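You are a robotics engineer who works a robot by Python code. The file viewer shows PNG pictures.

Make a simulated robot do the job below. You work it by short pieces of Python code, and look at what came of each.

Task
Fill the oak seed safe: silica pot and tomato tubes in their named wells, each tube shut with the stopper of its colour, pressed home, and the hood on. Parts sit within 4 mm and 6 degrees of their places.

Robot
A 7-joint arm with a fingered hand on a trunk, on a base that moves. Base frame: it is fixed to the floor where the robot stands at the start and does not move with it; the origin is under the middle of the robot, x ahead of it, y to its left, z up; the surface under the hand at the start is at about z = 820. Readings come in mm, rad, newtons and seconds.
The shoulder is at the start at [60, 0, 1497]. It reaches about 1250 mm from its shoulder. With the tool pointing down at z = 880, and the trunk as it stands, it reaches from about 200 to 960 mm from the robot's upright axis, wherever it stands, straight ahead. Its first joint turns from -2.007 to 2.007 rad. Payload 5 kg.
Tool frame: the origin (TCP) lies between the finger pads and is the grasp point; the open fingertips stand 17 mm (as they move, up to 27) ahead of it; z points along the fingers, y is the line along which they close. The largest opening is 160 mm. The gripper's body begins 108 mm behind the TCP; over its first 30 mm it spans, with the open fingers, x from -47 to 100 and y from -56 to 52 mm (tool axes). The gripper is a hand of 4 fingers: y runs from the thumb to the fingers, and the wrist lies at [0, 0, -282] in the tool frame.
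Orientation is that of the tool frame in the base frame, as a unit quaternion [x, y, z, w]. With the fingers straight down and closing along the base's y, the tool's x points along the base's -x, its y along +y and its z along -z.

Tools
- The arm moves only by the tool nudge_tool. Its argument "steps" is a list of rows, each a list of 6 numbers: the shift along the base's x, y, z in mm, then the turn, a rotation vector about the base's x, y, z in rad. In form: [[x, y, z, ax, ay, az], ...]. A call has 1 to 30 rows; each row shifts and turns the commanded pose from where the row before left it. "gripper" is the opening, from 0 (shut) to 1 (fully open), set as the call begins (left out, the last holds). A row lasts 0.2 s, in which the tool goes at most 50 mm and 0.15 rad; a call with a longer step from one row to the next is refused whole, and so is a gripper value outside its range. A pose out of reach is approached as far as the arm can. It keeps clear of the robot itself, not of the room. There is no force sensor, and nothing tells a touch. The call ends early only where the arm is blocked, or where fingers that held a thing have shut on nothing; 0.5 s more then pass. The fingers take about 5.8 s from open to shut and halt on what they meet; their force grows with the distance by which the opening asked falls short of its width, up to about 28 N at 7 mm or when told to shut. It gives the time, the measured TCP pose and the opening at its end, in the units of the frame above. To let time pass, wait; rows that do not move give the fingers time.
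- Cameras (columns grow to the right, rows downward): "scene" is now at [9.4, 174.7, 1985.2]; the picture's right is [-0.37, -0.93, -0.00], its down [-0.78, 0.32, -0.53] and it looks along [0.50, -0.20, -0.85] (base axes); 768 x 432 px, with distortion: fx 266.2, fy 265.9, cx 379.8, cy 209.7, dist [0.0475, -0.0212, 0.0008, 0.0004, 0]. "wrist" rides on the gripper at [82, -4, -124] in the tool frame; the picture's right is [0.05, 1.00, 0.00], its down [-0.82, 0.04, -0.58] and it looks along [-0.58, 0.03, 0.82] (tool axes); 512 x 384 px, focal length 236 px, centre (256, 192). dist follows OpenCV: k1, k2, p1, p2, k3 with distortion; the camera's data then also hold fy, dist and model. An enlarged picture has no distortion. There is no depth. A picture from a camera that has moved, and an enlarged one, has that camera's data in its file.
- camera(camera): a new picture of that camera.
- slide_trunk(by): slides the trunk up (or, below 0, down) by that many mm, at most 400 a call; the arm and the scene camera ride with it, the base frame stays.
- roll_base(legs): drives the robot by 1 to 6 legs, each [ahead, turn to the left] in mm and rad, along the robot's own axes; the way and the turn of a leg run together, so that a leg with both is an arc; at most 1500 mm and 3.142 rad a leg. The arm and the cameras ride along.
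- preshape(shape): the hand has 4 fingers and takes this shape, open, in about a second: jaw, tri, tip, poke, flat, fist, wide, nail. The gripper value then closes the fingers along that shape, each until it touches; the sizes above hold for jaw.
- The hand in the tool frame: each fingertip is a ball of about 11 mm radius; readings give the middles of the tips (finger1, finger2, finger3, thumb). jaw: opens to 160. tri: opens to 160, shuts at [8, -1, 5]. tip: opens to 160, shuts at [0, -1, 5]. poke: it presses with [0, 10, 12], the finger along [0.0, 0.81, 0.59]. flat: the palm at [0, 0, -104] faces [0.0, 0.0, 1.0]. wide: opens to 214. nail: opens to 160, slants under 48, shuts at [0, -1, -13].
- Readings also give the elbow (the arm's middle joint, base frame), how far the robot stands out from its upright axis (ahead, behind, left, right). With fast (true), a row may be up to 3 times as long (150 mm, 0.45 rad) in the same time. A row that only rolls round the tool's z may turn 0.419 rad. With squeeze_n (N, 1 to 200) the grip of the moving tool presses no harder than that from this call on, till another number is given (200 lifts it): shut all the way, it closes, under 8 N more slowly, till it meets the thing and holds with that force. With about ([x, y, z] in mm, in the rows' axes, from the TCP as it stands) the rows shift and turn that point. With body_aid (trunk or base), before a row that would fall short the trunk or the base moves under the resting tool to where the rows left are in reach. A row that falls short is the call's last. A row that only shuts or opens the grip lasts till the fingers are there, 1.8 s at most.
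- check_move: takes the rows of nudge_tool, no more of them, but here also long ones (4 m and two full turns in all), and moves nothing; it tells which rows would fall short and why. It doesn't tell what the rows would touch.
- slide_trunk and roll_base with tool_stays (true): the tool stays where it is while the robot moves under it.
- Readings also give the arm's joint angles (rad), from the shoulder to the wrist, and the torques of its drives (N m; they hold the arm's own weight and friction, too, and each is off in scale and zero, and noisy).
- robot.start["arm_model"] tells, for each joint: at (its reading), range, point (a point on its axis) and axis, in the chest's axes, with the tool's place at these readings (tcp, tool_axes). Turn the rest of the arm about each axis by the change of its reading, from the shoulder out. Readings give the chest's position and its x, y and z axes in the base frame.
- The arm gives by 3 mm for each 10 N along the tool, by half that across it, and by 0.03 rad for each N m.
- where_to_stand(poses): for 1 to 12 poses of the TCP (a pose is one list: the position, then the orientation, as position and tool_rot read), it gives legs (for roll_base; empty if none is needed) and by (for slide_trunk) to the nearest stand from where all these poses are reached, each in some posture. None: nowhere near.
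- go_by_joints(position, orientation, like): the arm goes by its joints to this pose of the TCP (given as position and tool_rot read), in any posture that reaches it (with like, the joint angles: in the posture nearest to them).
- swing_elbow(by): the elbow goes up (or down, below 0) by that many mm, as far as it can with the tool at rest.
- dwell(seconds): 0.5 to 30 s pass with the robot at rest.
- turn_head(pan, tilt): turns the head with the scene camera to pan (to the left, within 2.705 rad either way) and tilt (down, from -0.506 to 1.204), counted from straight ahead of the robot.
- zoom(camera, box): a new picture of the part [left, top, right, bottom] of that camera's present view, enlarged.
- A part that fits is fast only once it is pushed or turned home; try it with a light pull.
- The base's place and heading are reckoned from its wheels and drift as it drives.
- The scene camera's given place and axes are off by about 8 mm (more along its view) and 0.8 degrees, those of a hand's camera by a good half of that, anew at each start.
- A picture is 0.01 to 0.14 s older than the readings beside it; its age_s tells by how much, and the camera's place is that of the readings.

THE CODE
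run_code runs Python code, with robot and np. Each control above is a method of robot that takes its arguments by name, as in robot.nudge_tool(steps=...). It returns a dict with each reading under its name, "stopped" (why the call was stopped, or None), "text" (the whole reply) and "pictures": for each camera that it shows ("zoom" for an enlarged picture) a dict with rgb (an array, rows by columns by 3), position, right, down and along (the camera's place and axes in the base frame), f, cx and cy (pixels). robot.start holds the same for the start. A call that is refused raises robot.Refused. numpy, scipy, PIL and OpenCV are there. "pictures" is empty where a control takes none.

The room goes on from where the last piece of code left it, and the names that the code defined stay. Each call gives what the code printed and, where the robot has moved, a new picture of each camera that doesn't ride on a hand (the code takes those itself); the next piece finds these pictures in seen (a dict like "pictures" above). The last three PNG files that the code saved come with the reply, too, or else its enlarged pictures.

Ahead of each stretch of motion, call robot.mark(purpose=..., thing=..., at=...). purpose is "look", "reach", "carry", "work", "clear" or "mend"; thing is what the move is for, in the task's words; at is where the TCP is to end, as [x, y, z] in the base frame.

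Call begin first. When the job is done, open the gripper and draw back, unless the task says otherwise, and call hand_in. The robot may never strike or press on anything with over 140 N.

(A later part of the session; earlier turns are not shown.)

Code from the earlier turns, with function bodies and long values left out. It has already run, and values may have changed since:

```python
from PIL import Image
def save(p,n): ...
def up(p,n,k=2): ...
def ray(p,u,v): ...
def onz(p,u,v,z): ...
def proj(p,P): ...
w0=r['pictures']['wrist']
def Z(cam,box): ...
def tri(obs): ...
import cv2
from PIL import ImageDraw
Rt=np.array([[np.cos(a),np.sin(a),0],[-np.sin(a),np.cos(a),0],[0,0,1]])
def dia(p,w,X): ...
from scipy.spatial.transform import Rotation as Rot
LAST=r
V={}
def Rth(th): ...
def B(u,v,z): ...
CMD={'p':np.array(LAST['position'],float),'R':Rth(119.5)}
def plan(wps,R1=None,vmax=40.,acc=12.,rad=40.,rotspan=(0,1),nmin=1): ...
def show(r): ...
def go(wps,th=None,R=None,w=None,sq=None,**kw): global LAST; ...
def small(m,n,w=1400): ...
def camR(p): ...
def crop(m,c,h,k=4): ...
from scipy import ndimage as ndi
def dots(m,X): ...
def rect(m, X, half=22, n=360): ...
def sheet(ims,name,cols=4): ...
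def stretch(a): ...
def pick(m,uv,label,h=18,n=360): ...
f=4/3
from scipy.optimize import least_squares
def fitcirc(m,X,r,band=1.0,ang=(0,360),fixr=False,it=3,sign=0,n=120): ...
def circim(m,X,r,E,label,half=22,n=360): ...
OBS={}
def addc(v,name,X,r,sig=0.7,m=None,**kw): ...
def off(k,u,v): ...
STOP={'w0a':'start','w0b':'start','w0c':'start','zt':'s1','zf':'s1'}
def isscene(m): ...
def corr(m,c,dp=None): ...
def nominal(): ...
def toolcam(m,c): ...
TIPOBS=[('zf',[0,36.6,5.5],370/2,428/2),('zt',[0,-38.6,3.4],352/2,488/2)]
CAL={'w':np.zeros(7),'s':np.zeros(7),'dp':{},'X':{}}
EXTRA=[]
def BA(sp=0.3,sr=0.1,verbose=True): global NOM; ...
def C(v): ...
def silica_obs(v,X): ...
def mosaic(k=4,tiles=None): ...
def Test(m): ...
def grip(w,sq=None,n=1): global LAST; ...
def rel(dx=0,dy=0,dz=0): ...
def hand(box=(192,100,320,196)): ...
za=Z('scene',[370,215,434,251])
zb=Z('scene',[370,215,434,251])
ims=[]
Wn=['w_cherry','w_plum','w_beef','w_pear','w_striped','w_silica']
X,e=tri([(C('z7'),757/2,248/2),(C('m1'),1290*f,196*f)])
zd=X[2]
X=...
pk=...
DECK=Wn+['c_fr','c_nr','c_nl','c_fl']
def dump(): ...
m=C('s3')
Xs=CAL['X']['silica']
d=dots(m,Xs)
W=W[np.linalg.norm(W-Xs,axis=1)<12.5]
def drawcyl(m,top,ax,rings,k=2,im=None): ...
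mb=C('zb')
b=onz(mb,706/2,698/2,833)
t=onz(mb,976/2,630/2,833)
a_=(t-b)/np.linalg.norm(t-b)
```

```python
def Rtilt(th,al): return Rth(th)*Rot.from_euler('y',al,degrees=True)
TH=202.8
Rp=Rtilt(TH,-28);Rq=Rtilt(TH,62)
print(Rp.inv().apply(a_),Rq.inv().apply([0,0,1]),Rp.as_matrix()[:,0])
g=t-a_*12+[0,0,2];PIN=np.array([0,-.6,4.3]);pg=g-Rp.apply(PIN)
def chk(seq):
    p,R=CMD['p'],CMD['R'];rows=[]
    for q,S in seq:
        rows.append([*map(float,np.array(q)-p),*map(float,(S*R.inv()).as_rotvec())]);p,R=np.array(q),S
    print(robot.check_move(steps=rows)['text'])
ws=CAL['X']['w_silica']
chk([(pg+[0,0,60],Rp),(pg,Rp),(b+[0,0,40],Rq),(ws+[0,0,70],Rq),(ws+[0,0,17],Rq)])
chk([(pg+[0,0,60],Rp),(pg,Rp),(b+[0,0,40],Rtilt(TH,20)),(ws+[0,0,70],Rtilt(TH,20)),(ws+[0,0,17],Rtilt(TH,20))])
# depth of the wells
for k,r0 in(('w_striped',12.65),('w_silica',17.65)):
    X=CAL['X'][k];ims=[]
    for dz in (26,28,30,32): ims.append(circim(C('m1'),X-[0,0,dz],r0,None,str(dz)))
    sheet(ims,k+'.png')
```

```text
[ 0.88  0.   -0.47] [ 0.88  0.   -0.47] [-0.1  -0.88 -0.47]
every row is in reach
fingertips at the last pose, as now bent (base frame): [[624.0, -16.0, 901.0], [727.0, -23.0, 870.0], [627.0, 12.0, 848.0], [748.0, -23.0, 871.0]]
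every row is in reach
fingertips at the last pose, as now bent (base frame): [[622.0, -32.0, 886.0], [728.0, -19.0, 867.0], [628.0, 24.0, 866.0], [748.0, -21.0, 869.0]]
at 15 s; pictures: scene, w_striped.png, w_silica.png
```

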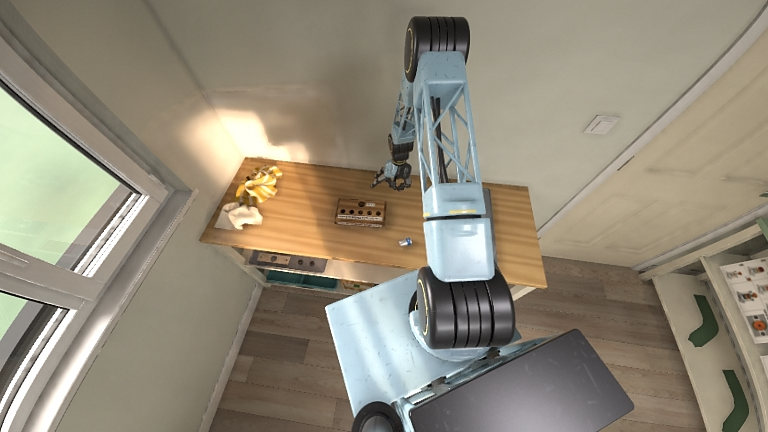

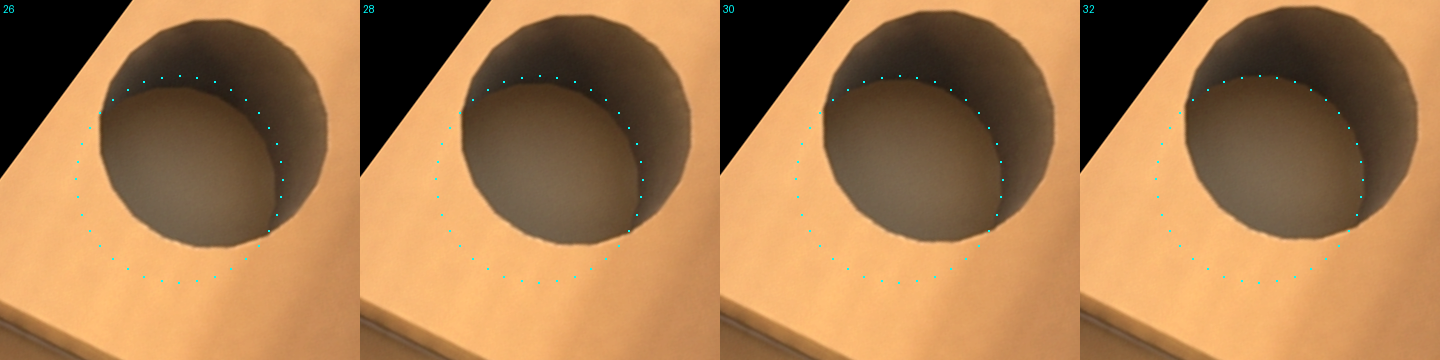

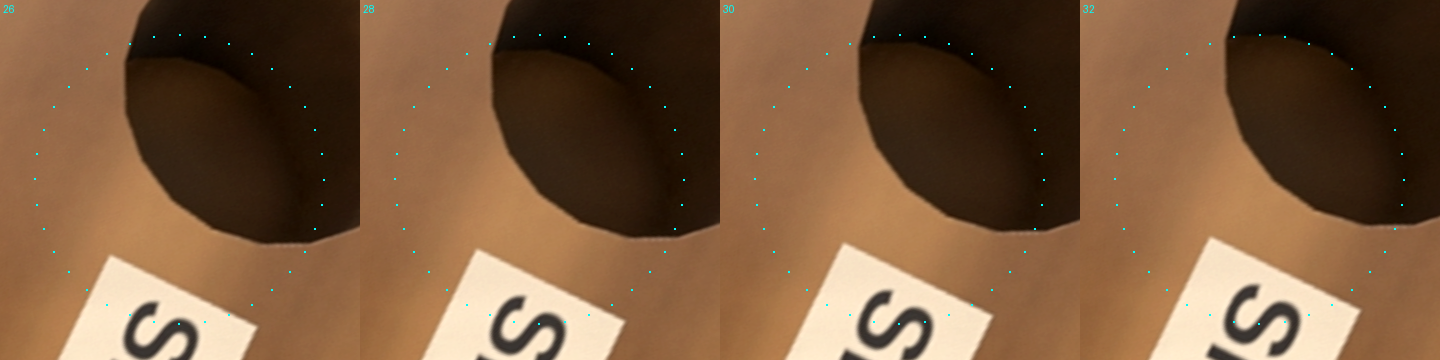

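```python
robot.mark(purpose='mend',thing='silica pot',at=[float(x) for x in pg])
go([pg+[0,0,130],pg+[0,0,40]],R=Rp,w=50,rad=80,rotspan=(0,.85),vmax=25)
V['p1']=mosaic();small(V['p1'],'a.png',1536);print(LAST['joint angles'],LAST['elbow'])
```

```text
t 19.4 pos [465.8, -157.5, 878.4] err [-0.99 -1.88 -0.4 ] roterr(deg) [0.28, -0.08, -0.08] w 50.3 stop None
  tips [[29.8, 124.0, -15.0], [0.4, 34.9, 7.2], [-30.6, 123.1, -14.3], [0.3, -38.6, 3.3]] tq [-0.33, -35.82, 9.93, 3.05, 0.4, -0.18, 0.24]
[1.312, 1.541, 0.67, 1.95, -1.227, 0.44, -2.855] [213.4, -477.5, 1478.9]
at 19 s; pictures: scene, a.png
```

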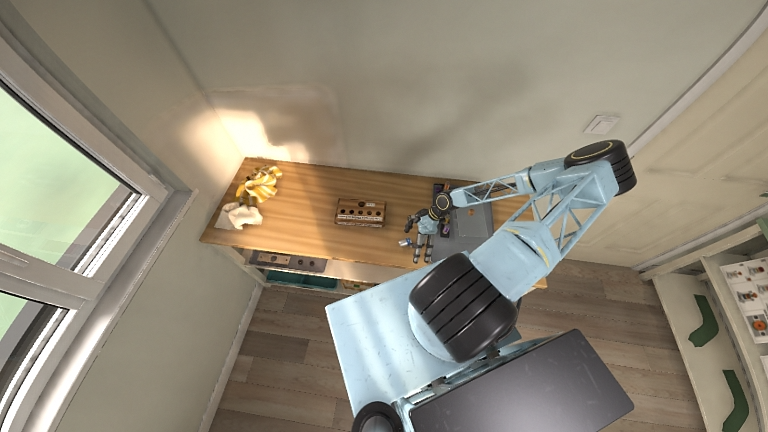

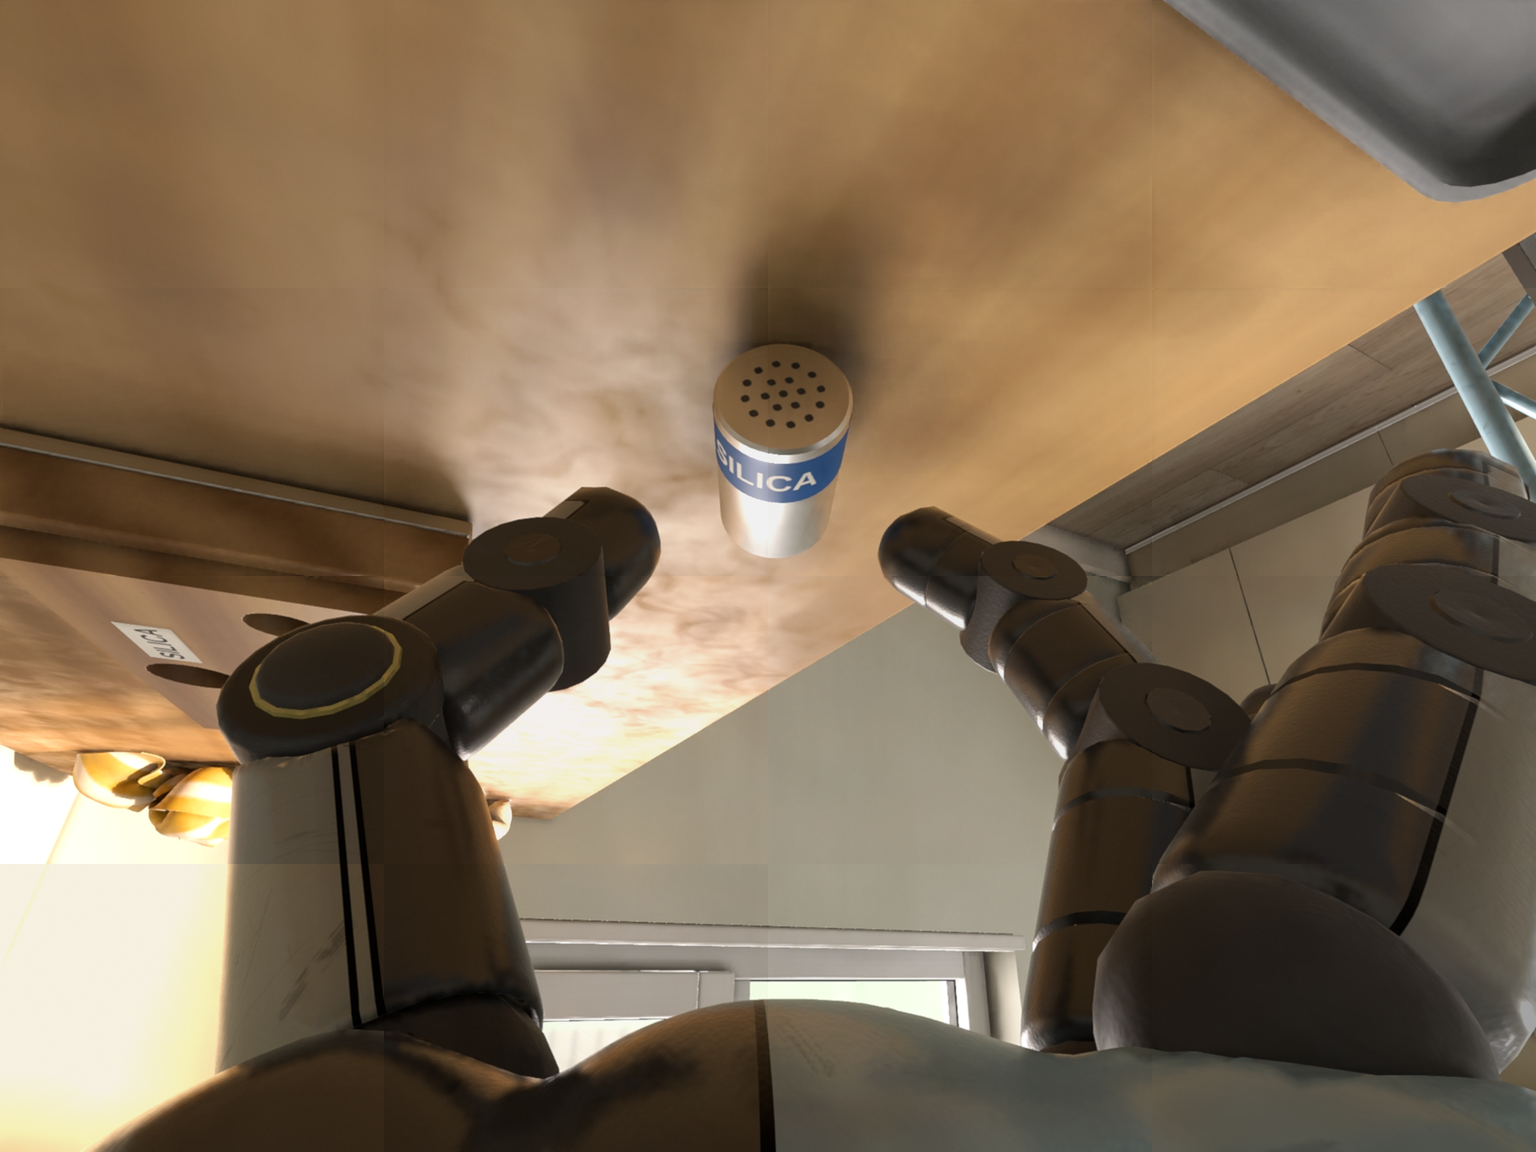

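```python
def basis(m,top,ax):
    c=np.array(m['position'])-top;e1=c-ax*(c@ax);D=np.linalg.norm(e1);e1/=D;return e1,np.cross(ax,e1),D
def modelpts(m,top,ax,feats):
    e1,e2,D=basis(m,top,ax);Pp=[];T=[];I=[]
    for i,ft in enumerate(feats):
        if ft[0]=='ring':   # ('ring',s,r,a0,a1): angle 0 faces the camera
            a=np.radians(np.linspace(ft[3],ft[4],max(8,int(abs(ft[4]-ft[3])/4))))[:,None]
            Pp.append(top-ax*ft[1]+ft[2]*(e1*np.cos(a)+e2*np.sin(a)));T.append(-e1*np.sin(a)+e2*np.cos(a));I+=[i]*len(a)
        else:               # ('sil',s0,s1,r[,sides])
            s=np.linspace(ft[1],ft[2],16)[:,None];ca=ft[3]/D
            for sg in (ft[4] if len(ft)>4 else (1,-1)):
                Pp.append(top-ax*s+ft[3]*(e1*ca+sg*e2*np.sqrt(1-ca*ca)));T.append(np.tile(ax,(16,1)));I+=[i]*16
    return np.concatenate(Pp),np.concatenate(T),np.array(I)
def edges(m,Pp,T,band,img=None):
    uv=proj(m,Pp);t=proj(m,Pp+.1*T)-uv;t/=np.linalg.norm(t,axis=1)[:,None];n=np.stack([-t[:,1],t[:,0]],1)
    k=np.arange(-band-4,band+4.01,.25);img=m['rgb'].astype(np.float32) if img is None else img;pr=0
    for o in (-2,-1,0,1,2):
        q=(uv[:,None]+k[None,:,None]*n[:,None]+o*t[:,None]-.5).astype(np.float32);pr=pr+cv2.remap(img,q[...,0],q[...,1],cv2.INTER_CUBIC)/5
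    g=ndi.gaussian_filter1d(pr,3,axis=1,order=1)*4;g=np.linalg.norm(g,axis=2) if g.ndim==3 else np.abs(g);g[:,np.abs(k)>band]=0
    j=g.argmax(1);return uv+k[j][:,None]*n,n,g.max(1)*(np.abs(k[j])<band-.3)
def fitcyl(m,top,ax,featf,q0=(),bands=(2,1,.5),pts=None,fixax=False,fixtop=False,prior=None,gmin=1.5,img=None):
    top=np.array(top,float);ax=np.array(ax,float);ax/=np.linalg.norm(ax);q=np.array(q0,float)
    for bnd in bands:
        pxmm=m['f']/((top-m['position'])@m['along']);e1,e2,_=basis(m,top,ax)
        Pp,T,I=modelpts(m,top,ax,featf(q));E,n,g=edges(m,Pp,T,max(2,bnd*pxmm),img);ok=g>gmin
        def un(x):
            a=ax+e1*x[3]+e2*x[4];return top+x[:3],a/np.linalg.norm(a),q+x[5:]
        def fun(x):
            tp,a,qq=un(x);e=(((proj(m,modelpts(m,tp,a,featf(qq))[0])-E)*n).sum(1)*ok)/.7
            out=[np.sign(e)*np.sqrt(np.log1p(e*e/(1+bnd)**2))*(1+bnd),x*1e-3]
            if pts is not None: out.append(pts(tp,a))
            if fixax: out.append(x[3:5]*1e4)
            if fixtop: out.append(x[:3]*1e2)
            if prior is not None: out.append(np.atleast_1d(prior(tp,a,qq)))
            return np.concatenate(out)
        S=least_squares(fun,np.zeros(5+len(q)),x_scale='jac');top,ax,q=un(S.x)
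    res=((proj(m,modelpts(m,top,ax,featf(q))[0])-E)*n).sum(1)
    return dict(top=top,ax=ax,q=q,inl=float(np.mean(ok&(np.abs(res)<1.2))),feats=featf(q),res=[round(float(np.median(np.abs(res[I==i]))),1) for i in range(I.max()+1)])
def fitim(m,F,size=700,pad=1.35,extra=None):
    uv=proj(m,modelpts(m,F['top'],F['ax'],F['feats'])[0]);al=uv if extra is None else np.r_[uv,extra];c=(al.min(0)+al.max(0))/2;h=np.ptp(al,axis=0).max()/2*pad
    g=((np.arange(size)+.5)/size*2-1)*h
    a=cv2.remap(m['rgb'],(c[0]-.5+g[None,:]+0*g[:,None]).astype(np.float32),(c[1]-.5+g[:,None]+0*g[None,:]).astype(np.float32),cv2.INTER_CUBIC)
    im=Image.fromarray(stretch(a));d=ImageDraw.Draw(im)
    for u,v in (uv-c)/h*size/2+size/2: d.rectangle([u-1,v-1,u,v],fill='cyan')
    if extra is not None:
        for u,v in (extra-c)/h*size/2+size/2: d.rectangle([u-1,v-1,u,v],fill='lime')
    return im
def onplane(m,uv,X,n):
    d=np.array(m['along'])+np.outer((uv[:,0]-m['cx'])/m['f'],m['right'])+np.outer((uv[:,1]-m['cy'])/m['f'],m['down'])
    return m['position']+d*(((X-m['position'])@n)/(d@n))[:,None]
def potdots(m,top,ax):
    s=m['f']/((top-m['position'])@m['along']);c=proj(m,top);h=int(26*s);u0,v0=max(0,int(c[0])-h),max(0,int(c[1])-h)
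    g=m['rgb'][v0:v0+2*h,u0:u0+2*h].astype(float).mean(2);bg=ndi.grey_closing(g,size=(int(3.2*s)|1,)*2);d=(bg-g)/(bg+1)
    lab,n=ndi.label(d>0.3);out=[]
    for i,sl in enumerate(ndi.find_objects(lab),1):
        a=(lab[sl]==i).sum()
        if 1*s*s<a<5*s*s and a>.6*lab[sl].size:
            mk=ndi.binary_dilation(lab==i);yy,xx=np.nonzero(mk);w=d[mk];out.append([(xx*w).sum()/w.sum()+u0+.5,(yy*w).sum()/w.sum()+v0+.5])
    uv=np.array(out);W=onplane(m,uv,top,ax);Dm=np.linalg.norm(W[:,None]-W[None],axis=2);i=np.sort(Dm,1)[:,:19].sum(1).argmin();uv=uv[np.argsort(Dm[i])[:19]]
    def pts(tp,a):
        W=onplane(m,uv,tp,a);r=np.sort(np.linalg.norm(W-tp,axis=1));return np.r_[(W.mean(0)-tp)/.01,(r[7:]-9.36)/.03]
    return pts,onplane(m,uv,top,ax).mean(0)
potf=lambda q:[('ring',q[1],q[0],-60,60),('ring',q[2],q[0],-60,60),('ring',q[3],q[0]-.3,-60,60),('sil',30,50,q[0])]
m=C('s3');pts,c=potdots(m,Xs,np.array([0,0,1.]));F=fitcyl(m,c,[0,0,1],potf,[16.8,5,23,53.5],pts=pts,bands=(1,.5,.4));print(F);i1=fitim(m,F);QP=F['q']
m=C('p1');pts,c=potdots(m,t,a_);F=fitcyl(m,c,a_,lambda q:potf(QP),pts=pts,bands=(1,.7,.5));print(F);i2=fitim(m,F);FP=F
F=fitcyl(m,F['top'],F['ax'],potf,QP,pts=pts,bands=(.7,.5));print(F)
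sheet([i1,i2],'a.png',2);print(t,Test(V['p1'])[0],CMD['p'],onz(C('zb'),976/2,630/2,FP['top'][2]))
```

```text
{'top': array([ 568.51, -602.08,  875.38]), 'ax': array([-0.01,  0.01,  1.  ]), 'q': array([17.1 ,  4.74, 22.63, 55.12]), 'inl': 0.9918032786885246, 'feats': [('ring', np.float64(4.737060054457416), np.float64(17.099159607383616), -60, 60), ('ring', np.float64(22.62922549509651), np.float64(17.099159607383616), -60, 60), ('ring', np.float64(55.123380227523555), np.float64(16.799159607383615), -60, 60), ('sil', 30, 50, np.float64(17.099159607383616))], 'res': [0.2, 0.1, 0.2, 0.2]}
{'top': array([ 465.98, -159.15,  833.03]), 'ax': array([-0.1 , -1.  ,  0.02]), 'q': array([], dtype=float64), 'inl': 0.9754098360655737, 'feats': [('ring', np.float64(4.737060054457416), np.float64(17.099159607383616), -60, 60), ('ring', np.float64(22.62922549509651), np.float64(17.099159607383616), -60, 60), ('ring', np.float64(55.123380227523555), np.float64(16.799159607383615), -60, 60), ('sil', 30, 50, np.float64(17.099159607383616))], 'res': [0.3, 0.2, 0.2, 0.2]}
{'top': array([ 465.98, -159.15,  833.04]), 'ax': array([-0.1 , -1.  ,  0.02]), 'q': array([17.09,  4.8 , 22.56, 55.14]), 'inl': 0.9754098360655737, 'feats': [('ring', np.float64(4.80333033629001), np.float64(17.09487744805794), -60, 60), ('ring', np.float64(22.55867698702644), np.float64(17.09487744805794), -60, 60), ('ring', np.float64(55.14427243486906), np.float64(16.79487744805794), -60, 60), ('sil', 30, 50, np.float64(17.09487744805794))], 'res': [0.2, 0.2, 0.2, 0.2]}
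[ 466.22 -165.6   833.  ] [ 467.83 -157.56  877.81] [ 466.79 -155.62  878.8 ] [ 466.21 -165.59  833.03]
at 19 s; pictures: a.png
```

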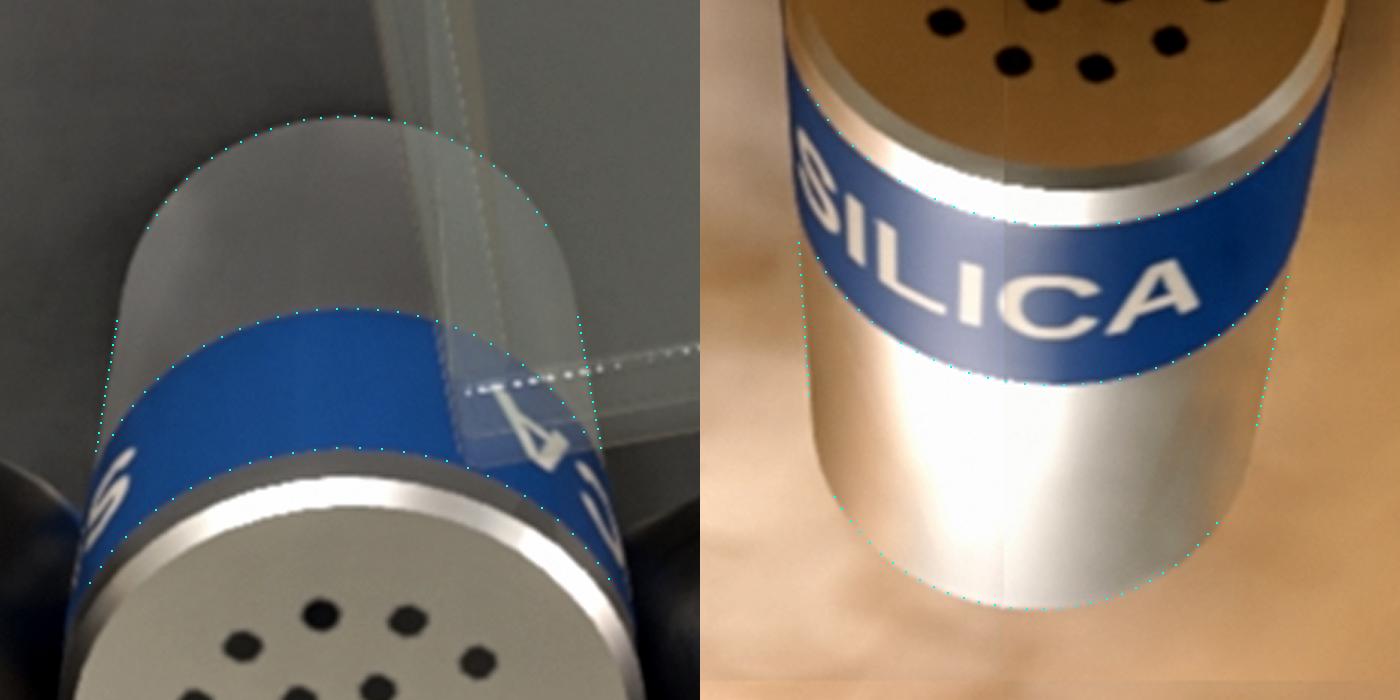

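```python
V['z9']=Z('scene',[330,194,394,230]);V['zc']=Z('scene',[385,232,425,254])
for v in('z7','z8','z9'):
    print(v,V[v]['position'],(Rot.from_matrix(camR(V[v])@camR(V['z7']).T)).as_rotvec(degrees=True),fitcirc(C(v),CAL['X']['w_silica'],17.7,band=6,sign=1)[:2])
print(LAST['chest position'],LAST['chest axes'],LAST['robot x, y, heading'],LAST['head pan, tilt'])
m=C('p1');ims=[pick(m,proj(m,CAL['X'][k]),k,h=36) for k in('lab_nr','lab_nl','lab_fl','lab_fr')]
sheet(ims,'a.png')
drawcyl(C('zc'),FP['top'],FP['ax'],[(0,16),(22.6,17),(56,16)]).save('b.png')
```

```text
z7 [   9.4  174.7 1985.2] [0. 0. 0.] (array([735.74, -17.59, 855.13]), np.float64(17.656304943746598))
z8 [   9.6  175.1 1985.2] [-0.01  0.01 -0.  ] (array([735.7 , -17.62, 855.13]), np.float64(17.636778399707573))
z9 [   9.3  174.5 1985.3] [ 0.   -0.01 -0.01] (array([735.88, -18.03, 855.13]), np.float64(17.65661214406153))
[-0.1, -0.2, 1496.6] [[1.0, -0.0001, 0.0001], [0.0001, 1.0, 0.0003], [-0.0001, -0.0003, 1.0]] [3.5, 1.9, 0.0] [-0.384, 1.007]
at 19 s; pictures: a.png, b.png
```

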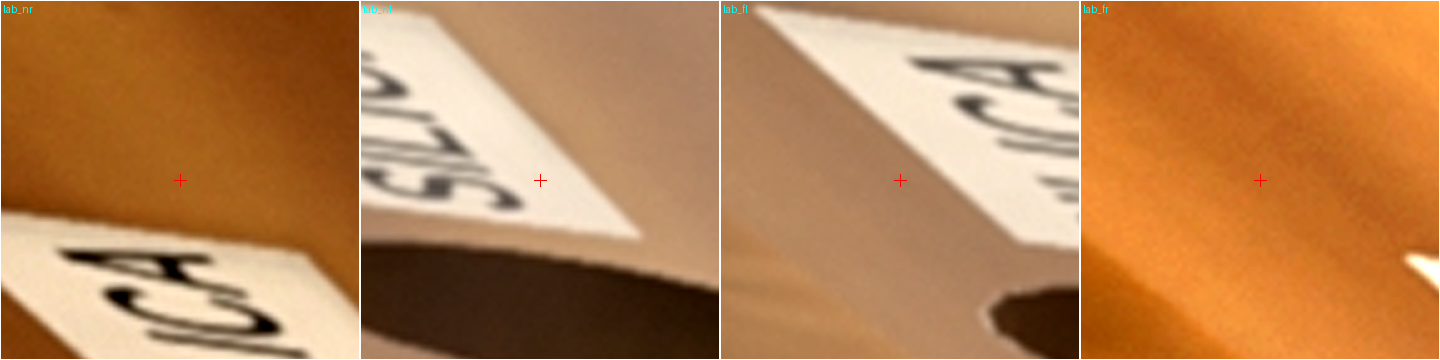

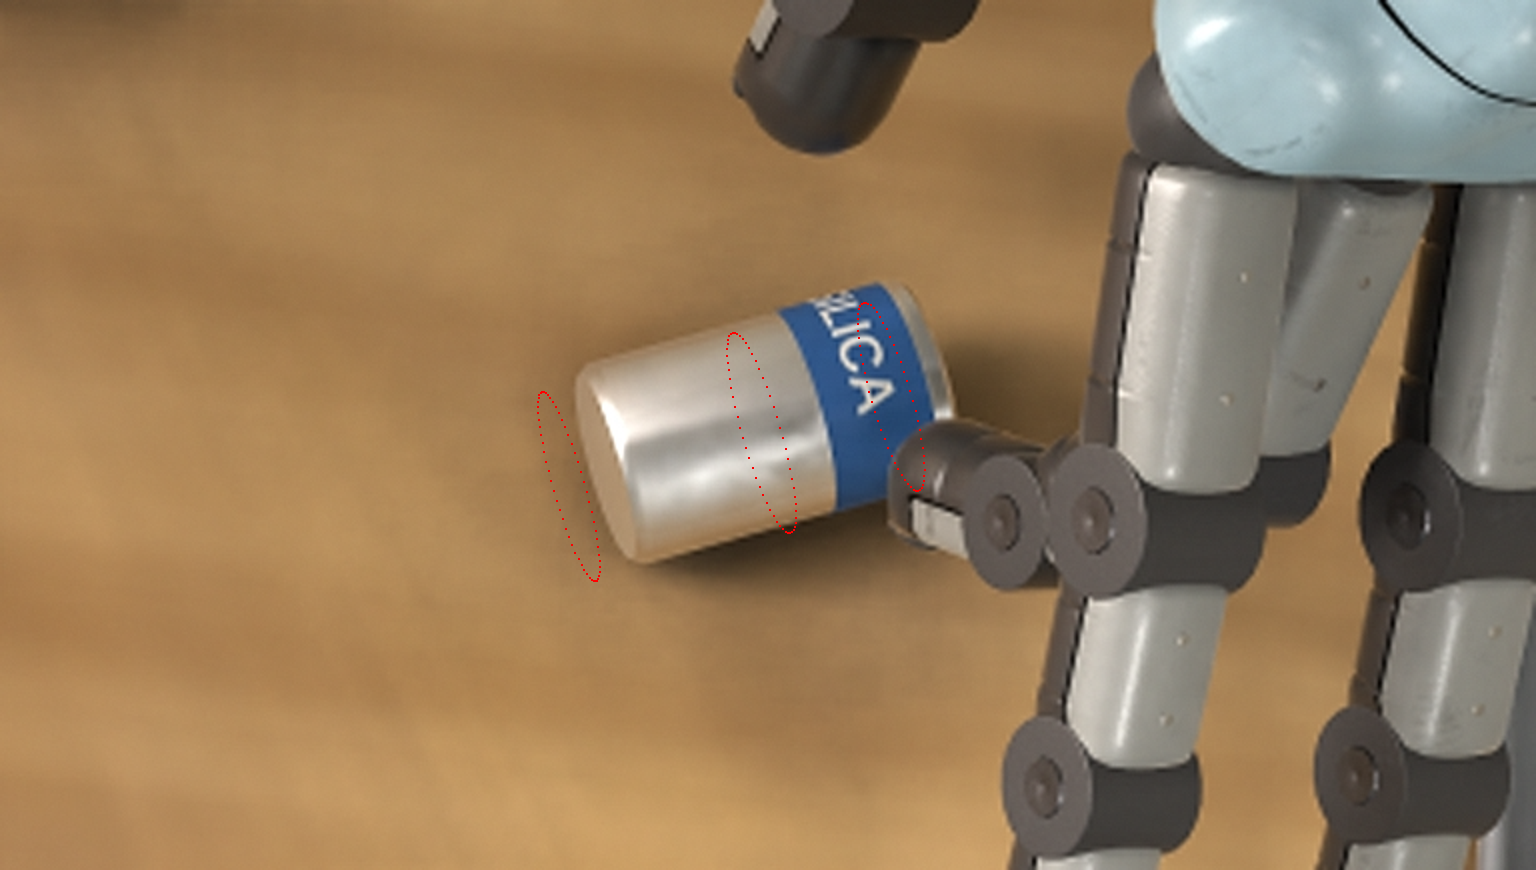

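```python
m=C('p1')
for k,(u,v) in zip(('lab_nr','lab_nl','lab_fl','lab_fr'),[(304,252),(646-360,240),(1018-720,241),(1400-1080,254)]):
    OBS['p1',k]=(*(proj(m,CAL['X'][k])+(np.array([u,v])-180)/5),.7)
# pot: top and band ring centres, with known spacing and dots
mb=C('zb');Fb=fitcyl(mb,t,a_,lambda q:[('ring',4.77,17.1,-70,70),('ring',22.6,17.1,-70,70),('sil',6,52,17.1)],bands=(1.5,1,.7),prior=lambda tp,a,q:[(tp[2]-833)/.01,a[2]/1e-4]);print(Fb['top'],Fb['ax'],Fb['res'])
OBS['zb','potL']=(*proj(mb,Fb['top']),.7);OBS['p1','potL']=(*proj(m,FP['top']),.4)
OBS['zb','potLb']=(*proj(mb,Fb['top']-55*Fb['ax']),.7);OBS['p1','potLb']=(*proj(m,FP['top']-55*FP['ax']),.6)
EXTRA.append(lambda X:[(X['potL'][2]-X['potLb'][2])/.1,(np.linalg.norm(X['potL']-X['potLb'])-55)/.3])
BA(verbose=False);dump()
```

```text
[ 467.03 -166.23  833.  ] [-0.09 -1.    0.  ] [0.3, 0.2, 0.2]
  p1 [('potLb', [-0.1, 2.3])]
  tip [-0.83 -0.41]
  tip [0.5  0.71]
cost 55.15017674116764 dof 90
w [-1.36 -3.23 -9.31 -0.03  0.07 -0.14] -0.0013 +- [0.36 0.54 0.88 0.11 0.09 0.08 0.  ]
s [ 4.08 -1.55 -0.67 -0.15 -0.3   0.02] 0.0012
 dp m1 [-0.03  0.2  -0.05  0.08  0.03  0.03]
 dp p1 [ 0.06 -0.18  0.05  0.05 -0.02 -0.04]
 dp s1 [-0.1  -0.48  0.45 -0.14 -0.06  0.03]
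 dp s2 [ 0.05  0.32 -0.37  0.07  0.04 -0.04]
 dp start [ 0.02  0.15 -0.08  0.05  0.06  0.01]
  orange [ 620.98 -515.67  844.45] [0.57 0.49 1.01] table [ 794.4  -143.03]
  pepper [ 578.6  -412.53  911.16] [0.46 0.47 0.9 ] table [706.73 -74.13]
  purple [ 681.26 -426.53  844.36] [0.62 0.56 1.01] table [802.98 -35.76]
  silica [ 565.98 -600.01  879.36] [0.48 0.47 1.  ] table [ 788.07 -243.52]
  hood_bfl [ 595.64 -463.31  824.95] [0.82 0.74 1.64] table [ 746.57 -109.94]
  hood_tfr [ 544.86 -578.27  899.63] [0.57 0.48 1.32] table [ 758.98 -235.  ]
  rack_bfr [ 675.78 -491.55  824.92] [1.15 0.66 1.57] table [830.22 -95.05]
  rack_tfr [ 678.63 -490.58  839.24] [1.65 0.74 2.09] table [832.22 -92.8 ]
  hood_tnr [ 328.84 -477.3   898.47] [1.19 1.24 2.25] table [ 521.24 -253.5 ]
  hood_bnr [ 329.17 -476.82  824.85] [0.8  0.82 1.54] table [ 521.29 -252.91]
  tablefr [ 531.47 -891.33  817.5 ] [0.91 1.23 1.4 ] table [ 901.48 -514.07]
  w_pear [670.27 -32.58 858.94] [0.65 0.64 0.88] table [599.42 301.7 ]
  w_striped [650.76 -72.21 858.94] [0.58 0.55 0.88] table [601.95 257.6 ]
  w_silica [733.83 -14.6  858.95] [0.77 0.71 0.88] table [645.88 348.65]
  green [ 536.98 -341.39  844.46] [0.5  0.66 1.03] table [635.47 -32.7 ]
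  c_fr [ 705.48 -129.28  858.95] [0.64 0.51 0.89] table [677.68 234.87]
  potL [ 465.28 -163.55  835.22] [0.41 0.53 0.79] table [485.5   86.77]
  potLb [ 470.58 -109.16  835.12] [0.47 0.57 0.79] table [463.32 136.72]
at 19 s; pictures: none, as the robot has not moved
```

```python
import inspect
def ballim(m,X,rad,label,n=360):
    X=np.array(X,float);d=X-m['position'];d/=np.linalg.norm(d);e1=np.array(m['right'])-d*(d@m['right']);e1/=np.linalg.norm(e1);e2=np.cross(d,e1)
    g=((np.arange(n)+.5)/n*2-1)*18;uv=(proj(m,X+g[None,:,None]*e1+g[:,None,None]*e2)-.5).astype(np.float32)
    im=Image.fromarray((255*(stretch(cv2.remap(m['rgb'],uv[...,0],uv[...,1],cv2.INTER_CUBIC))/255)**.7).astype(np.uint8));dr=ImageDraw.Draw(im)
    for t_ in np.linspace(0,6.283,40): u,v=n/2+10*rad*np.cos(t_),n/2+10*rad*np.sin(t_);dr.rectangle([u-1,v-1,u,v],fill='red')
    dr.text((3,3),label,fill='cyan');return im,(X,e1,e2)
V['w0']=w0
L=[('start',[0,90,6.8],10.5),('start',[0,-92.8,4],12),('s1',[0,36.5,6],10.5),('s1',[0,-38.6,3.6],12),('p1',[0,35.4,6.3],10.5),('p1',[0,-38,3.6],12),('w0',[30,90,6.8],10.5),('w0',[-30,90,6.8],10.5)]
ims=[ballim(toolcam(V[v],CAL['w']),T,r_,v+str(T))[0] for v,T,r_ in L]
p,R=Test(V['p1'])
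ims+=[ballim(C('zc'),p+R@np.array(T),r_,'scene')[0] for v,T,r_ in L[4:6]]
ims+=[ballim(toolcam(V['s3'],CAL['w']),T,r_,'s3')[0] for T,r_ in (([0,23.1,5.7],10.5),([0,-26.5,2.3],12))]
sheet(ims,'a.png')
```

```text
at 19 s; pictures: a.png
```

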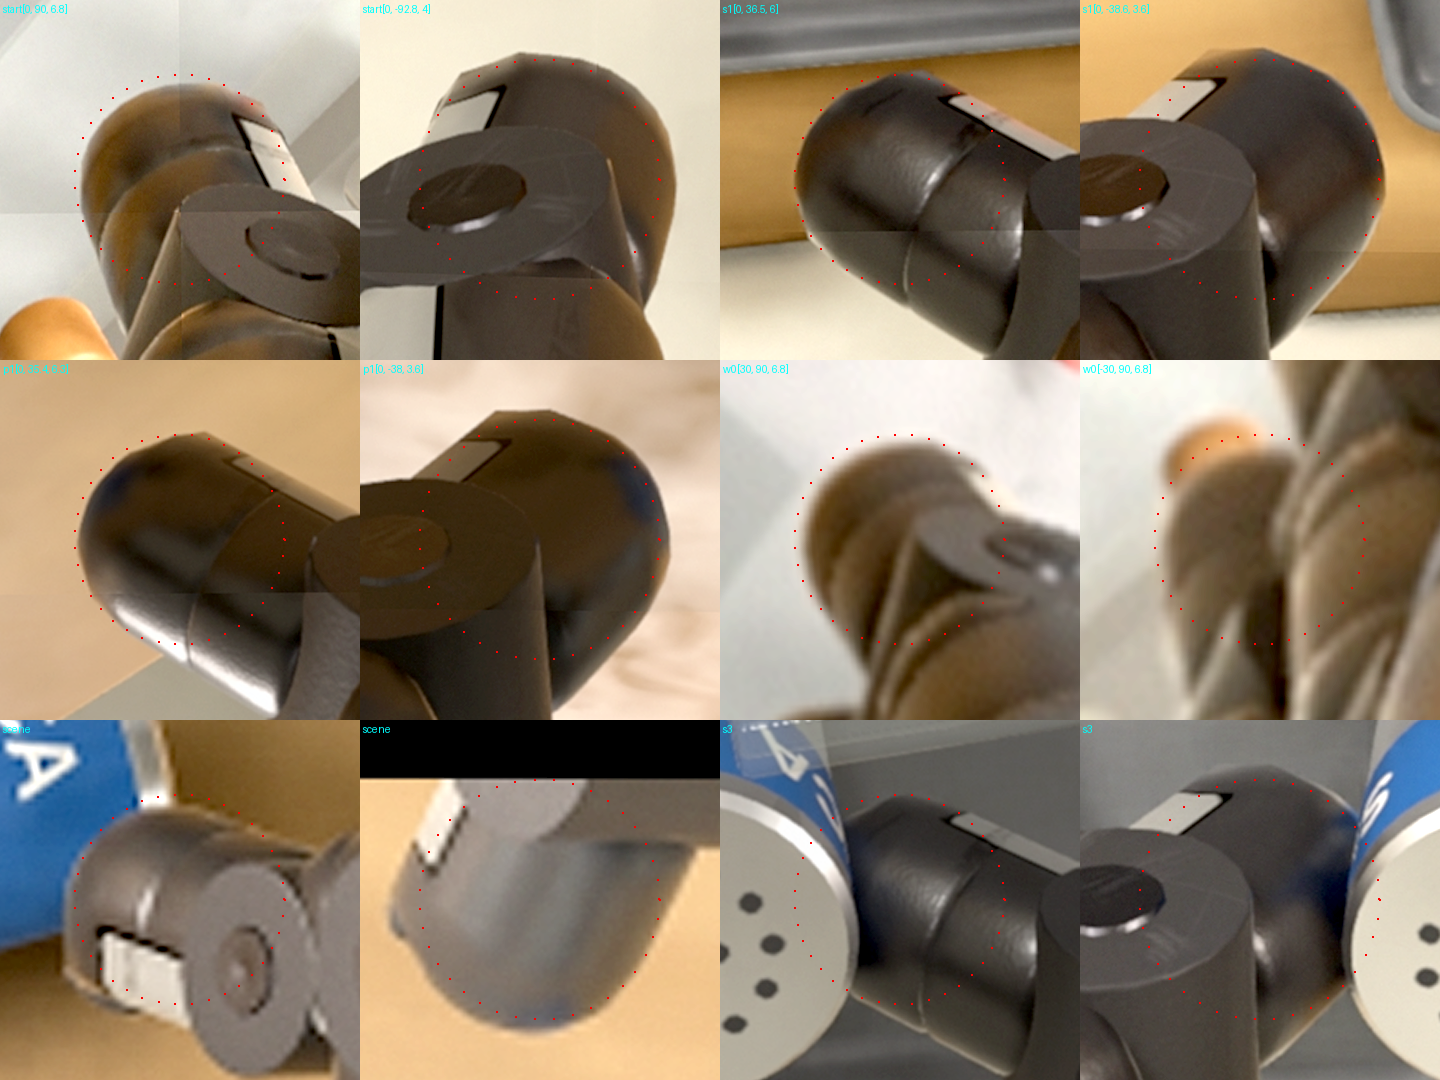

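```python
def BA(sp=0.4,sr=0.1,verbose=False):
    global NOM;NOM=nominal()
    cnt={}
    for v,k in OBS: cnt.setdefault(k,set()).add('scene' if isscene(V[v]) else STOP.get(v,v))
    names=[k for k in cnt if len(cnt[k])>1]
    stops=sorted({s for k in names for s in cnt[k]}-{'scene'})
    X0=[CAL['X'].get(k) if k in CAL['X'] else tri([(C(v),*OBS[v,kk][:2]) for v,kk in OBS if kk==k])[0] for k in names]
    byv={}
    for (v,k),o in OBS.items():
        if k in names: byv.setdefault(v,[]).append((names.index(k),*o))
    byv={v:np.array(a) for v,a in byv.items()}
    ns=len(stops)
    def un(x): return x[:7],x[7:14],x[14:14+6*ns].reshape(-1,6),x[14+6*ns:].reshape(-1,3)
    def fun(x,rep=False):
        w,s,dp,X=un(x);out=[w/[4,4,10,.45,.45,.45,.004],s/[8,8,15,.8,.8,.8,.006],(dp/[sp,sp,sp,sr,sr,sr]).ravel()]
        for v,a in byv.items():
            m=corr(V[v],s) if isscene(V[v]) else corr(V[v],w,dp[stops.index(STOP.get(v,v))])
            e=(proj(m,X[a[:,0].astype(int)])-a[:,1:3])/a[:,3:4]
            if rep:
                bad=[(names[int(i)],np.round(ee,1).tolist()) for i,ee in zip(a[:,0],e) if np.abs(ee).max()>2]
                if bad: print(' ',v,bad)
            e=e.ravel();out.append(np.sign(e)*np.sqrt(2*4*(np.sqrt(1+e*e/4)-1)))
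        for v,T,u,vv in TIPOBS:
            m=toolcam(V[v],w);e=(proj(m,T)-[u,vv])/(m['f']/160*0.5);out.append(e)
            if rep and verbose: print('  tip',e*.5)
        Xd=dict(zip(names,X))
        for g in EXTRA: out.append(np.atleast_1d(g(Xd)))
        return np.concatenate(out)
    x0=np.r_[CAL['w'],CAL['s'],np.ravel([CAL['dp'].get(s,np.zeros(6)) for s in stops]),np.ravel(X0)]
    S=least_squares(fun,x0,x_scale='jac');w,s,dp,X=un(S.x);sd=un(np.sqrt(np.diag(np.linalg.inv(S.jac.T@S.jac))))
    CAL.update(w=w,s=s,dp=dict(zip(stops,dp)),X=dict(zip(names,X)),sd=dict(zip(names,sd[3])))
    fun(S.x,True);print('cost',round(2*S.cost),'dof',len(S.fun)-len(x0));print('w',w[:6],round(w[6],4),'+-',sd[0]);print('s',s[:6],round(s[6],4))
TIPOBS=[]
for (v,T,r_),o in zip(L[:6],[(.4,.6),(.6,.4),(.1,.1),(-.3,0),(.2,.1),(0,0)]):
    m=toolcam(V[v],CAL['w']);_,(X,e1,e2)=ballim(m,T,r_,'');TIPOBS.append((v,T,*proj(m,X+o[0]*e1+o[1]*e2)))
BA(verbose=True);dump()
def potin(m,top,ax,bands=(2,1,.5)):
    pts,c=potdots(m,np.array(top,float),np.array(ax,float));return fitcyl(m,c,ax,lambda q:potf(QP),pts=pts,bands=bands)
def offaxis(F,pin=None):
    pin=PIN if pin is None else pin
    s=(F['top']-pin)@F['ax'];return round(float(s),2),F['top']-s*F['ax']-pin
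F=potin(toolcam(V['s3'],CAL['w']),[3,0,-10],[0,0,-1]);print('first grasp',F['top'],F['ax'],offaxis(F))
F=potin(C('s2'),CAL['X']['silica'],[0,0,1]);print('s2',F['top'],F['ax'])
FP=potin(C('p1'),CAL['X']['potL'],a_);print('p1',FP['top'],FP['ax'],FP['inl']);print(Test(V['p1'])[0]+CAL['dp']['p1'][:3],LAST['position'],CMD['p'])
```

```text
tip [-0.44 -0.4 ]
  tip [-0.41 -0.19]
  tip [-0.04  0.09]
  tip [0.5 0.2]
  tip [-0.13  0.09]
  tip [0.19 0.2 ]
cost 39 dof 98
w [-1.44 -3.5  -9.97 -0.06  0.06 -0.14] 0.0011 +- [0.32 0.4  0.68 0.12 0.09 0.08 0.  ]
s [ 3.86 -1.05 -0.56 -0.13 -0.28  0.03] 0.0013
 dp m1 [-0.    0.27 -0.09  0.06  0.01  0.01]
 dp p1 [ 0.02 -0.21  0.09  0.05 -0.01 -0.01]
 dp s1 [-0.12 -0.62  0.63 -0.1  -0.05  0.03]
 dp s2 [ 0.1   0.3  -0.49  0.04  0.03 -0.04]
 dp start [ 0.    0.27 -0.14  0.05  0.06  0.03]
  orange [ 620.8  -515.75  844.41] [0.57 0.46 0.81] table [ 794.29 -143.19]
  pepper [ 578.36 -412.41  911.31] [0.42 0.45 0.64] table [706.46 -74.15]
  purple [ 681.14 -426.55  844.34] [0.62 0.53 0.8 ] table [802.88 -35.84]
  silica [ 565.82 -600.08  879.21] [0.47 0.44 0.79] table [ 787.96 -243.66]
  hood_bfl [ 595.67 -463.23  824.48] [0.83 0.73 1.52] table [ 746.55 -109.85]
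  hood_tfr [ 544.68 -578.31  899.46] [0.56 0.45 1.17] table [ 758.84 -235.12]
  rack_bfr [ 675.95 -491.59  824.45] [1.17 0.64 1.45] table [830.38 -95.  ]
  rack_tfr [ 678.94 -490.55  838.64] [1.68 0.72 2.02] table [832.48 -92.63]
  hood_tnr [ 328.79 -477.35  898.19] [1.18 1.25 2.16] table [ 521.23 -253.56]
  hood_bnr [ 329.21 -476.89  824.4 ] [0.79 0.82 1.41] table [ 521.36 -252.95]
  tablefr [ 531.22 -891.01  817.78] [0.92 1.24 1.28] table [ 901.11 -513.91]
  w_pear [670.18 -32.64 858.91] [0.68 0.65 0.74] table [599.37 301.61]
  w_striped [650.66 -72.24 858.9 ] [0.61 0.56 0.74] table [601.88 257.52]
  w_silica [733.75 -14.7  858.91] [0.81 0.72 0.74] table [645.87 348.52]
  green [ 536.82 -341.42  844.42] [0.5  0.65 0.83] table [635.35 -32.81]
  c_fr [ 705.39 -129.37  858.91] [0.68 0.51 0.75] table [677.64 234.76]
  potL [ 465.27 -163.62  835.  ] [0.42 0.54 0.66] table [485.52  86.71]
  potLb [ 470.57 -109.18  834.91] [0.47 0.59 0.66] table [463.33 136.69]
first grasp [  3.29  -0.28 -10.6 ] [ 0.01 -0.   -1.  ] (14.93, array([3.12, 0.33, 0.04]))
s2 [ 565.94 -600.16  878.96] [-0. -0.  1.]
p1 [ 465.24 -164.05  835.45] [-0.1  -1.    0.01] 0.9754098360655737
[ 467.51 -157.76  878.  ] [465.8, -157.5, 878.4] [ 466.79 -155.62  878.8 ]
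at 19 s; pictures: none, as the robot has not moved
```

```python
PIN=np.array([0,-.1,4.4])
CMD['p']=Test(V['p1'])[0]+CAL['dp']['p1'][:3]
ax=FP['ax'].copy();ax[2]=0;ax/=np.linalg.norm(ax);topL=FP['top'].copy();topL[2]=835.1
TH=np.degrees(np.arctan2(*(Rt@ax)[1::-1]))+270;Rp=Rtilt(TH,-28)
pg=topL-ax*12-Rp.apply(PIN)+[0,0,-.2];print(TH,pg)
robot.mark(purpose='mend',thing='silica pot',at=[float(x) for x in pg])
go([pg+[0,0,22],pg],R=Rp,acc=6,rad=15)
HB=(176,110,336,230)
h=hand(HB);mt=toolcam(h,CAL['w']);at=Rp.inv().apply(ax);F=potin(mt,PIN+12*at,at);print(F['top'],F['ax'],F['inl'],offaxis(F),'world',Rp.apply(offaxis(F)[1]),Test(h)[0])
up(h,'a.png',2)
```

```text
203.9520931635273 [ 466.1  -154.16  838.78]
t 20.9 pos [465.8, -153.5, 838.7] err [-0.3   0.66 -0.08] roterr(deg) [0.02, 0.21, 0.01] w 50.3 stop None
  tips [[29.8, 124.0, -15.0], [0.4, 34.9, 7.2], [-30.6, 123.1, -14.3], [0.3, -38.6, 3.3]] tq [1.46, -35.09, 9.39, 3.63, 0.41, -0.08, 0.37]
[10.78  1.36 -2.03] [ 0.88 -0.   -0.48] 0.9508196721311475 (12.54, array([-0.21,  1.5 , -0.39])) world [-1.5   0.15  0.44] [ 466.31 -153.67  839.95]
at 21 s; pictures: scene, a.png
```

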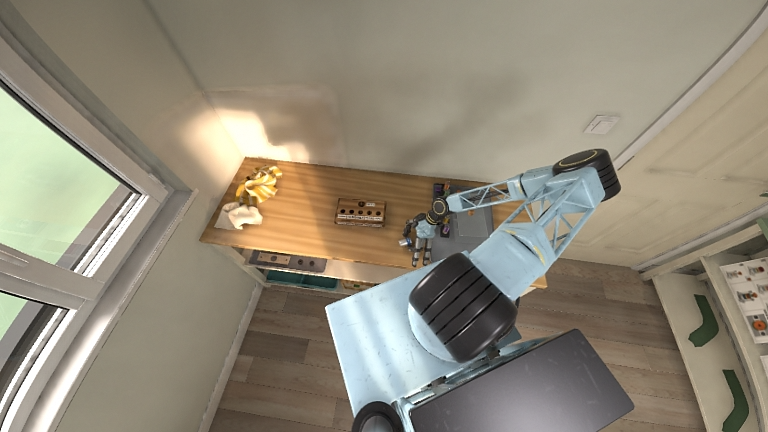

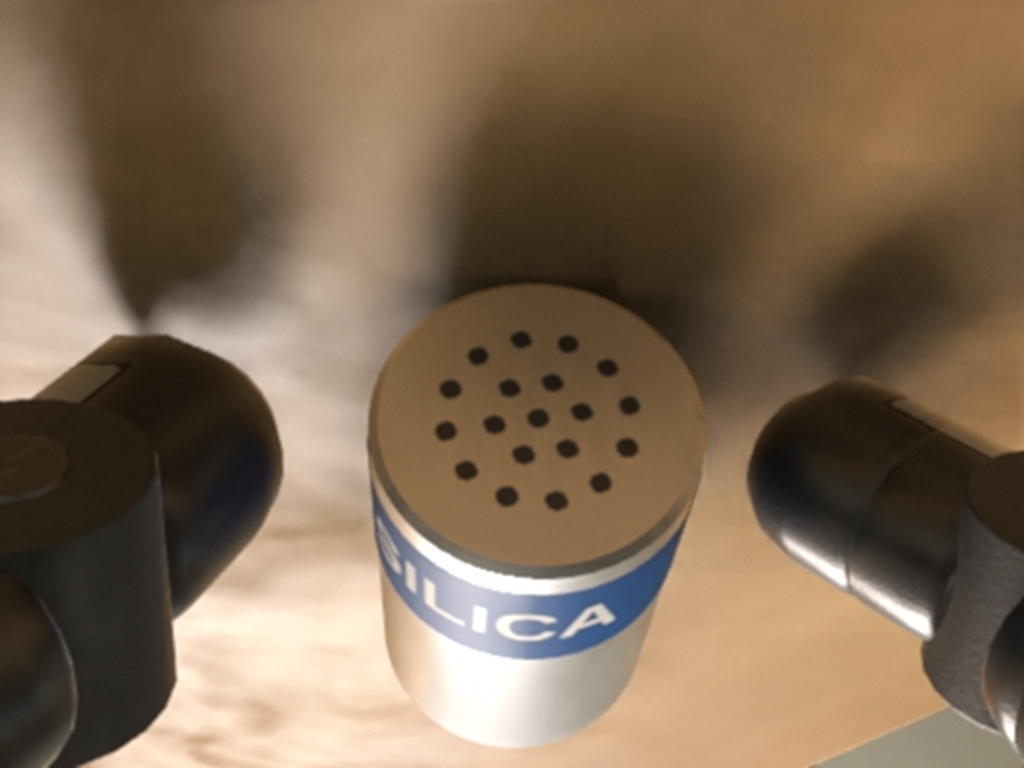

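```python
def inhand(F,show_=True):
    h=hand(HB);mt=toolcam(h,CAL['w']);F=potin(mt,F['top'],F['ax'],bands=(4,2,1,.5))
    print('  in hand: top',F['top'],'ax',F['ax'],'ang',round(np.degrees(np.arctan2(F['ax'][0],-F['ax'][2])),2),'inl',round(F['inl'],2),offaxis(F));return F,h
grip(0,6,n=2)
F,h=inhand(F);i1=Image.fromarray(h['rgb'])
def arc(al0,al1,n,lift=0):
    global LAST
    piv=topL-ax*56+[0,0,-17];rows=[];p,R=CMD['p'],CMD['R'];w=np.array([min(i+1,n-i,3) for i in range(n)],float);fr=np.cumsum(w)/w.sum();p0,R0=p.copy(),R
    for x in fr:
        S=Rtilt(TH,al0+(al1-al0)*x);q=piv+(S*R0.inv()).apply(p0-piv)+[0,0,lift*x]
        rows.append([*map(float,q-p),*map(float,(S*R.inv()).as_rotvec())]);p,R=q,S
    LAST=robot.nudge_tool(steps=rows);CMD['p'],CMD['R']=p,R;show(LAST)
if LAST['gripper_width']>28 and LAST['gripper_width']<35:
    arc(-28,-3,6,lift=3)
    F,h=inhand(F)
sheet([i1,Image.fromarray(h['rgb'])],'a.png',2)
```

```text
t 22.7 pos [465.2, -153.3, 840.3] err [-0.9   0.86  1.52] roterr(deg) [0.04, 0.07, -0.12] w 29.9 stop None
  tips [[29.9, 112.1, -3.2], [-0.1, 22.8, 5.2], [-29.8, 110.6, -4.2], [-0.2, -30.5, 3.7]] tq [1.07, -35.36, 9.4, 3.73, 0.37, -0.21, 0.15]
  in hand: top [10.87 -2.07 -1.69] ax [ 0.88 -0.02 -0.48] ang 61.57 inl 0.97 (12.5, array([-0.12, -1.69, -0.14]))
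t 24.6 pos [466.8, -141.2, 859.2] err [-0.57 -0.04 -0.12] roterr(deg) [0.24, -0.19, -0.13] w 30.1 stop None
  tips [[30.3, 109.6, -4.1], [0.1, 22.4, 7.0], [-29.6, 109.7, -3.9], [-0.2, -30.5, 3.7]] tq [0.98, -35.38, 8.19, 3.42, -0.04, -0.1, 0.16]
  in hand: top [10.46 -1.57 -2.32] ax [ 0.86 -0.01 -0.52] ang 58.86 inl 0.79 (12.44, array([-0.19, -1.36, -0.29]))
at 25 s; pictures: scene, a.png
```

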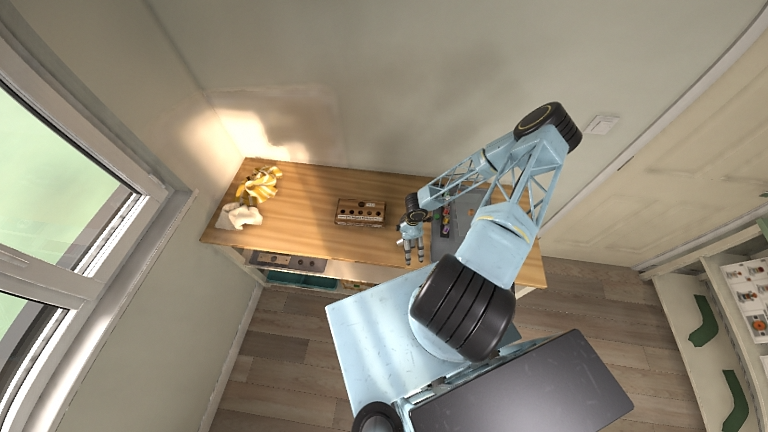

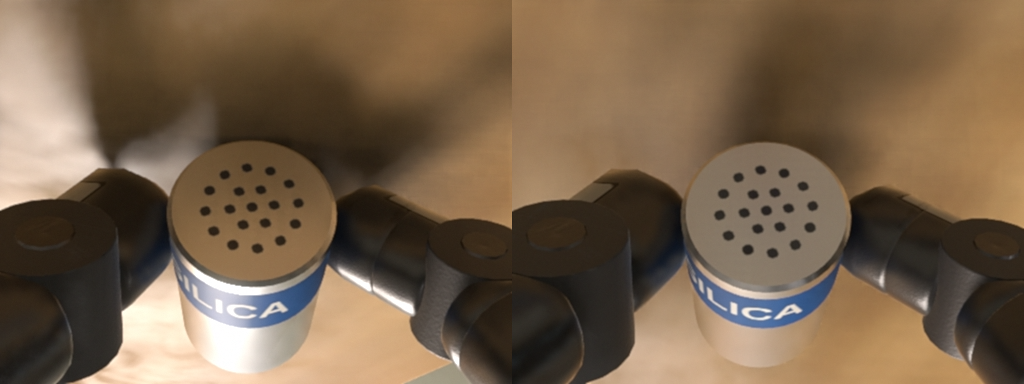

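```python
Rq=Rtilt(TH,57)
pu=topL-ax*70+[0,0,42]
robot.mark(purpose='mend',thing='silica pot',at=[float(x) for x in pu])
go([(CMD['p']+pu)/2+[0,0,12],pu],R=Rq,vmax=10,acc=4)
F,h=inhand(F);up(h,'a.png',1);print(LAST['joint angles'],LAST['elbow'])
```

```text
t 27.1 pos [470.9, -94.2, 878.7] err [-1.11  0.18  1.6 ] roterr(deg) [-0.02, -0.14, 0.18] w 30.0 stop None
  tips [[30.4, 106.3, -1.0], [-0.5, 24.0, 5.2], [-29.5, 106.4, -1.2], [-0.2, -30.5, 3.7]] tq [0.83, -36.73, 5.66, 2.26, 0.49, 1.93, 0.14]
  in hand: top [10.56 -2.07 -2.08] ax [ 0.87 -0.02 -0.5 ] ang 59.91 inl 0.82 (12.42, array([-0.18, -1.76, -0.25]))
[0.323, 1.689, 0.576, 1.841, -1.817, 1.649, -1.333] [531.9, -135.0, 1400.6]
at 27 s; pictures: scene, a.png
```

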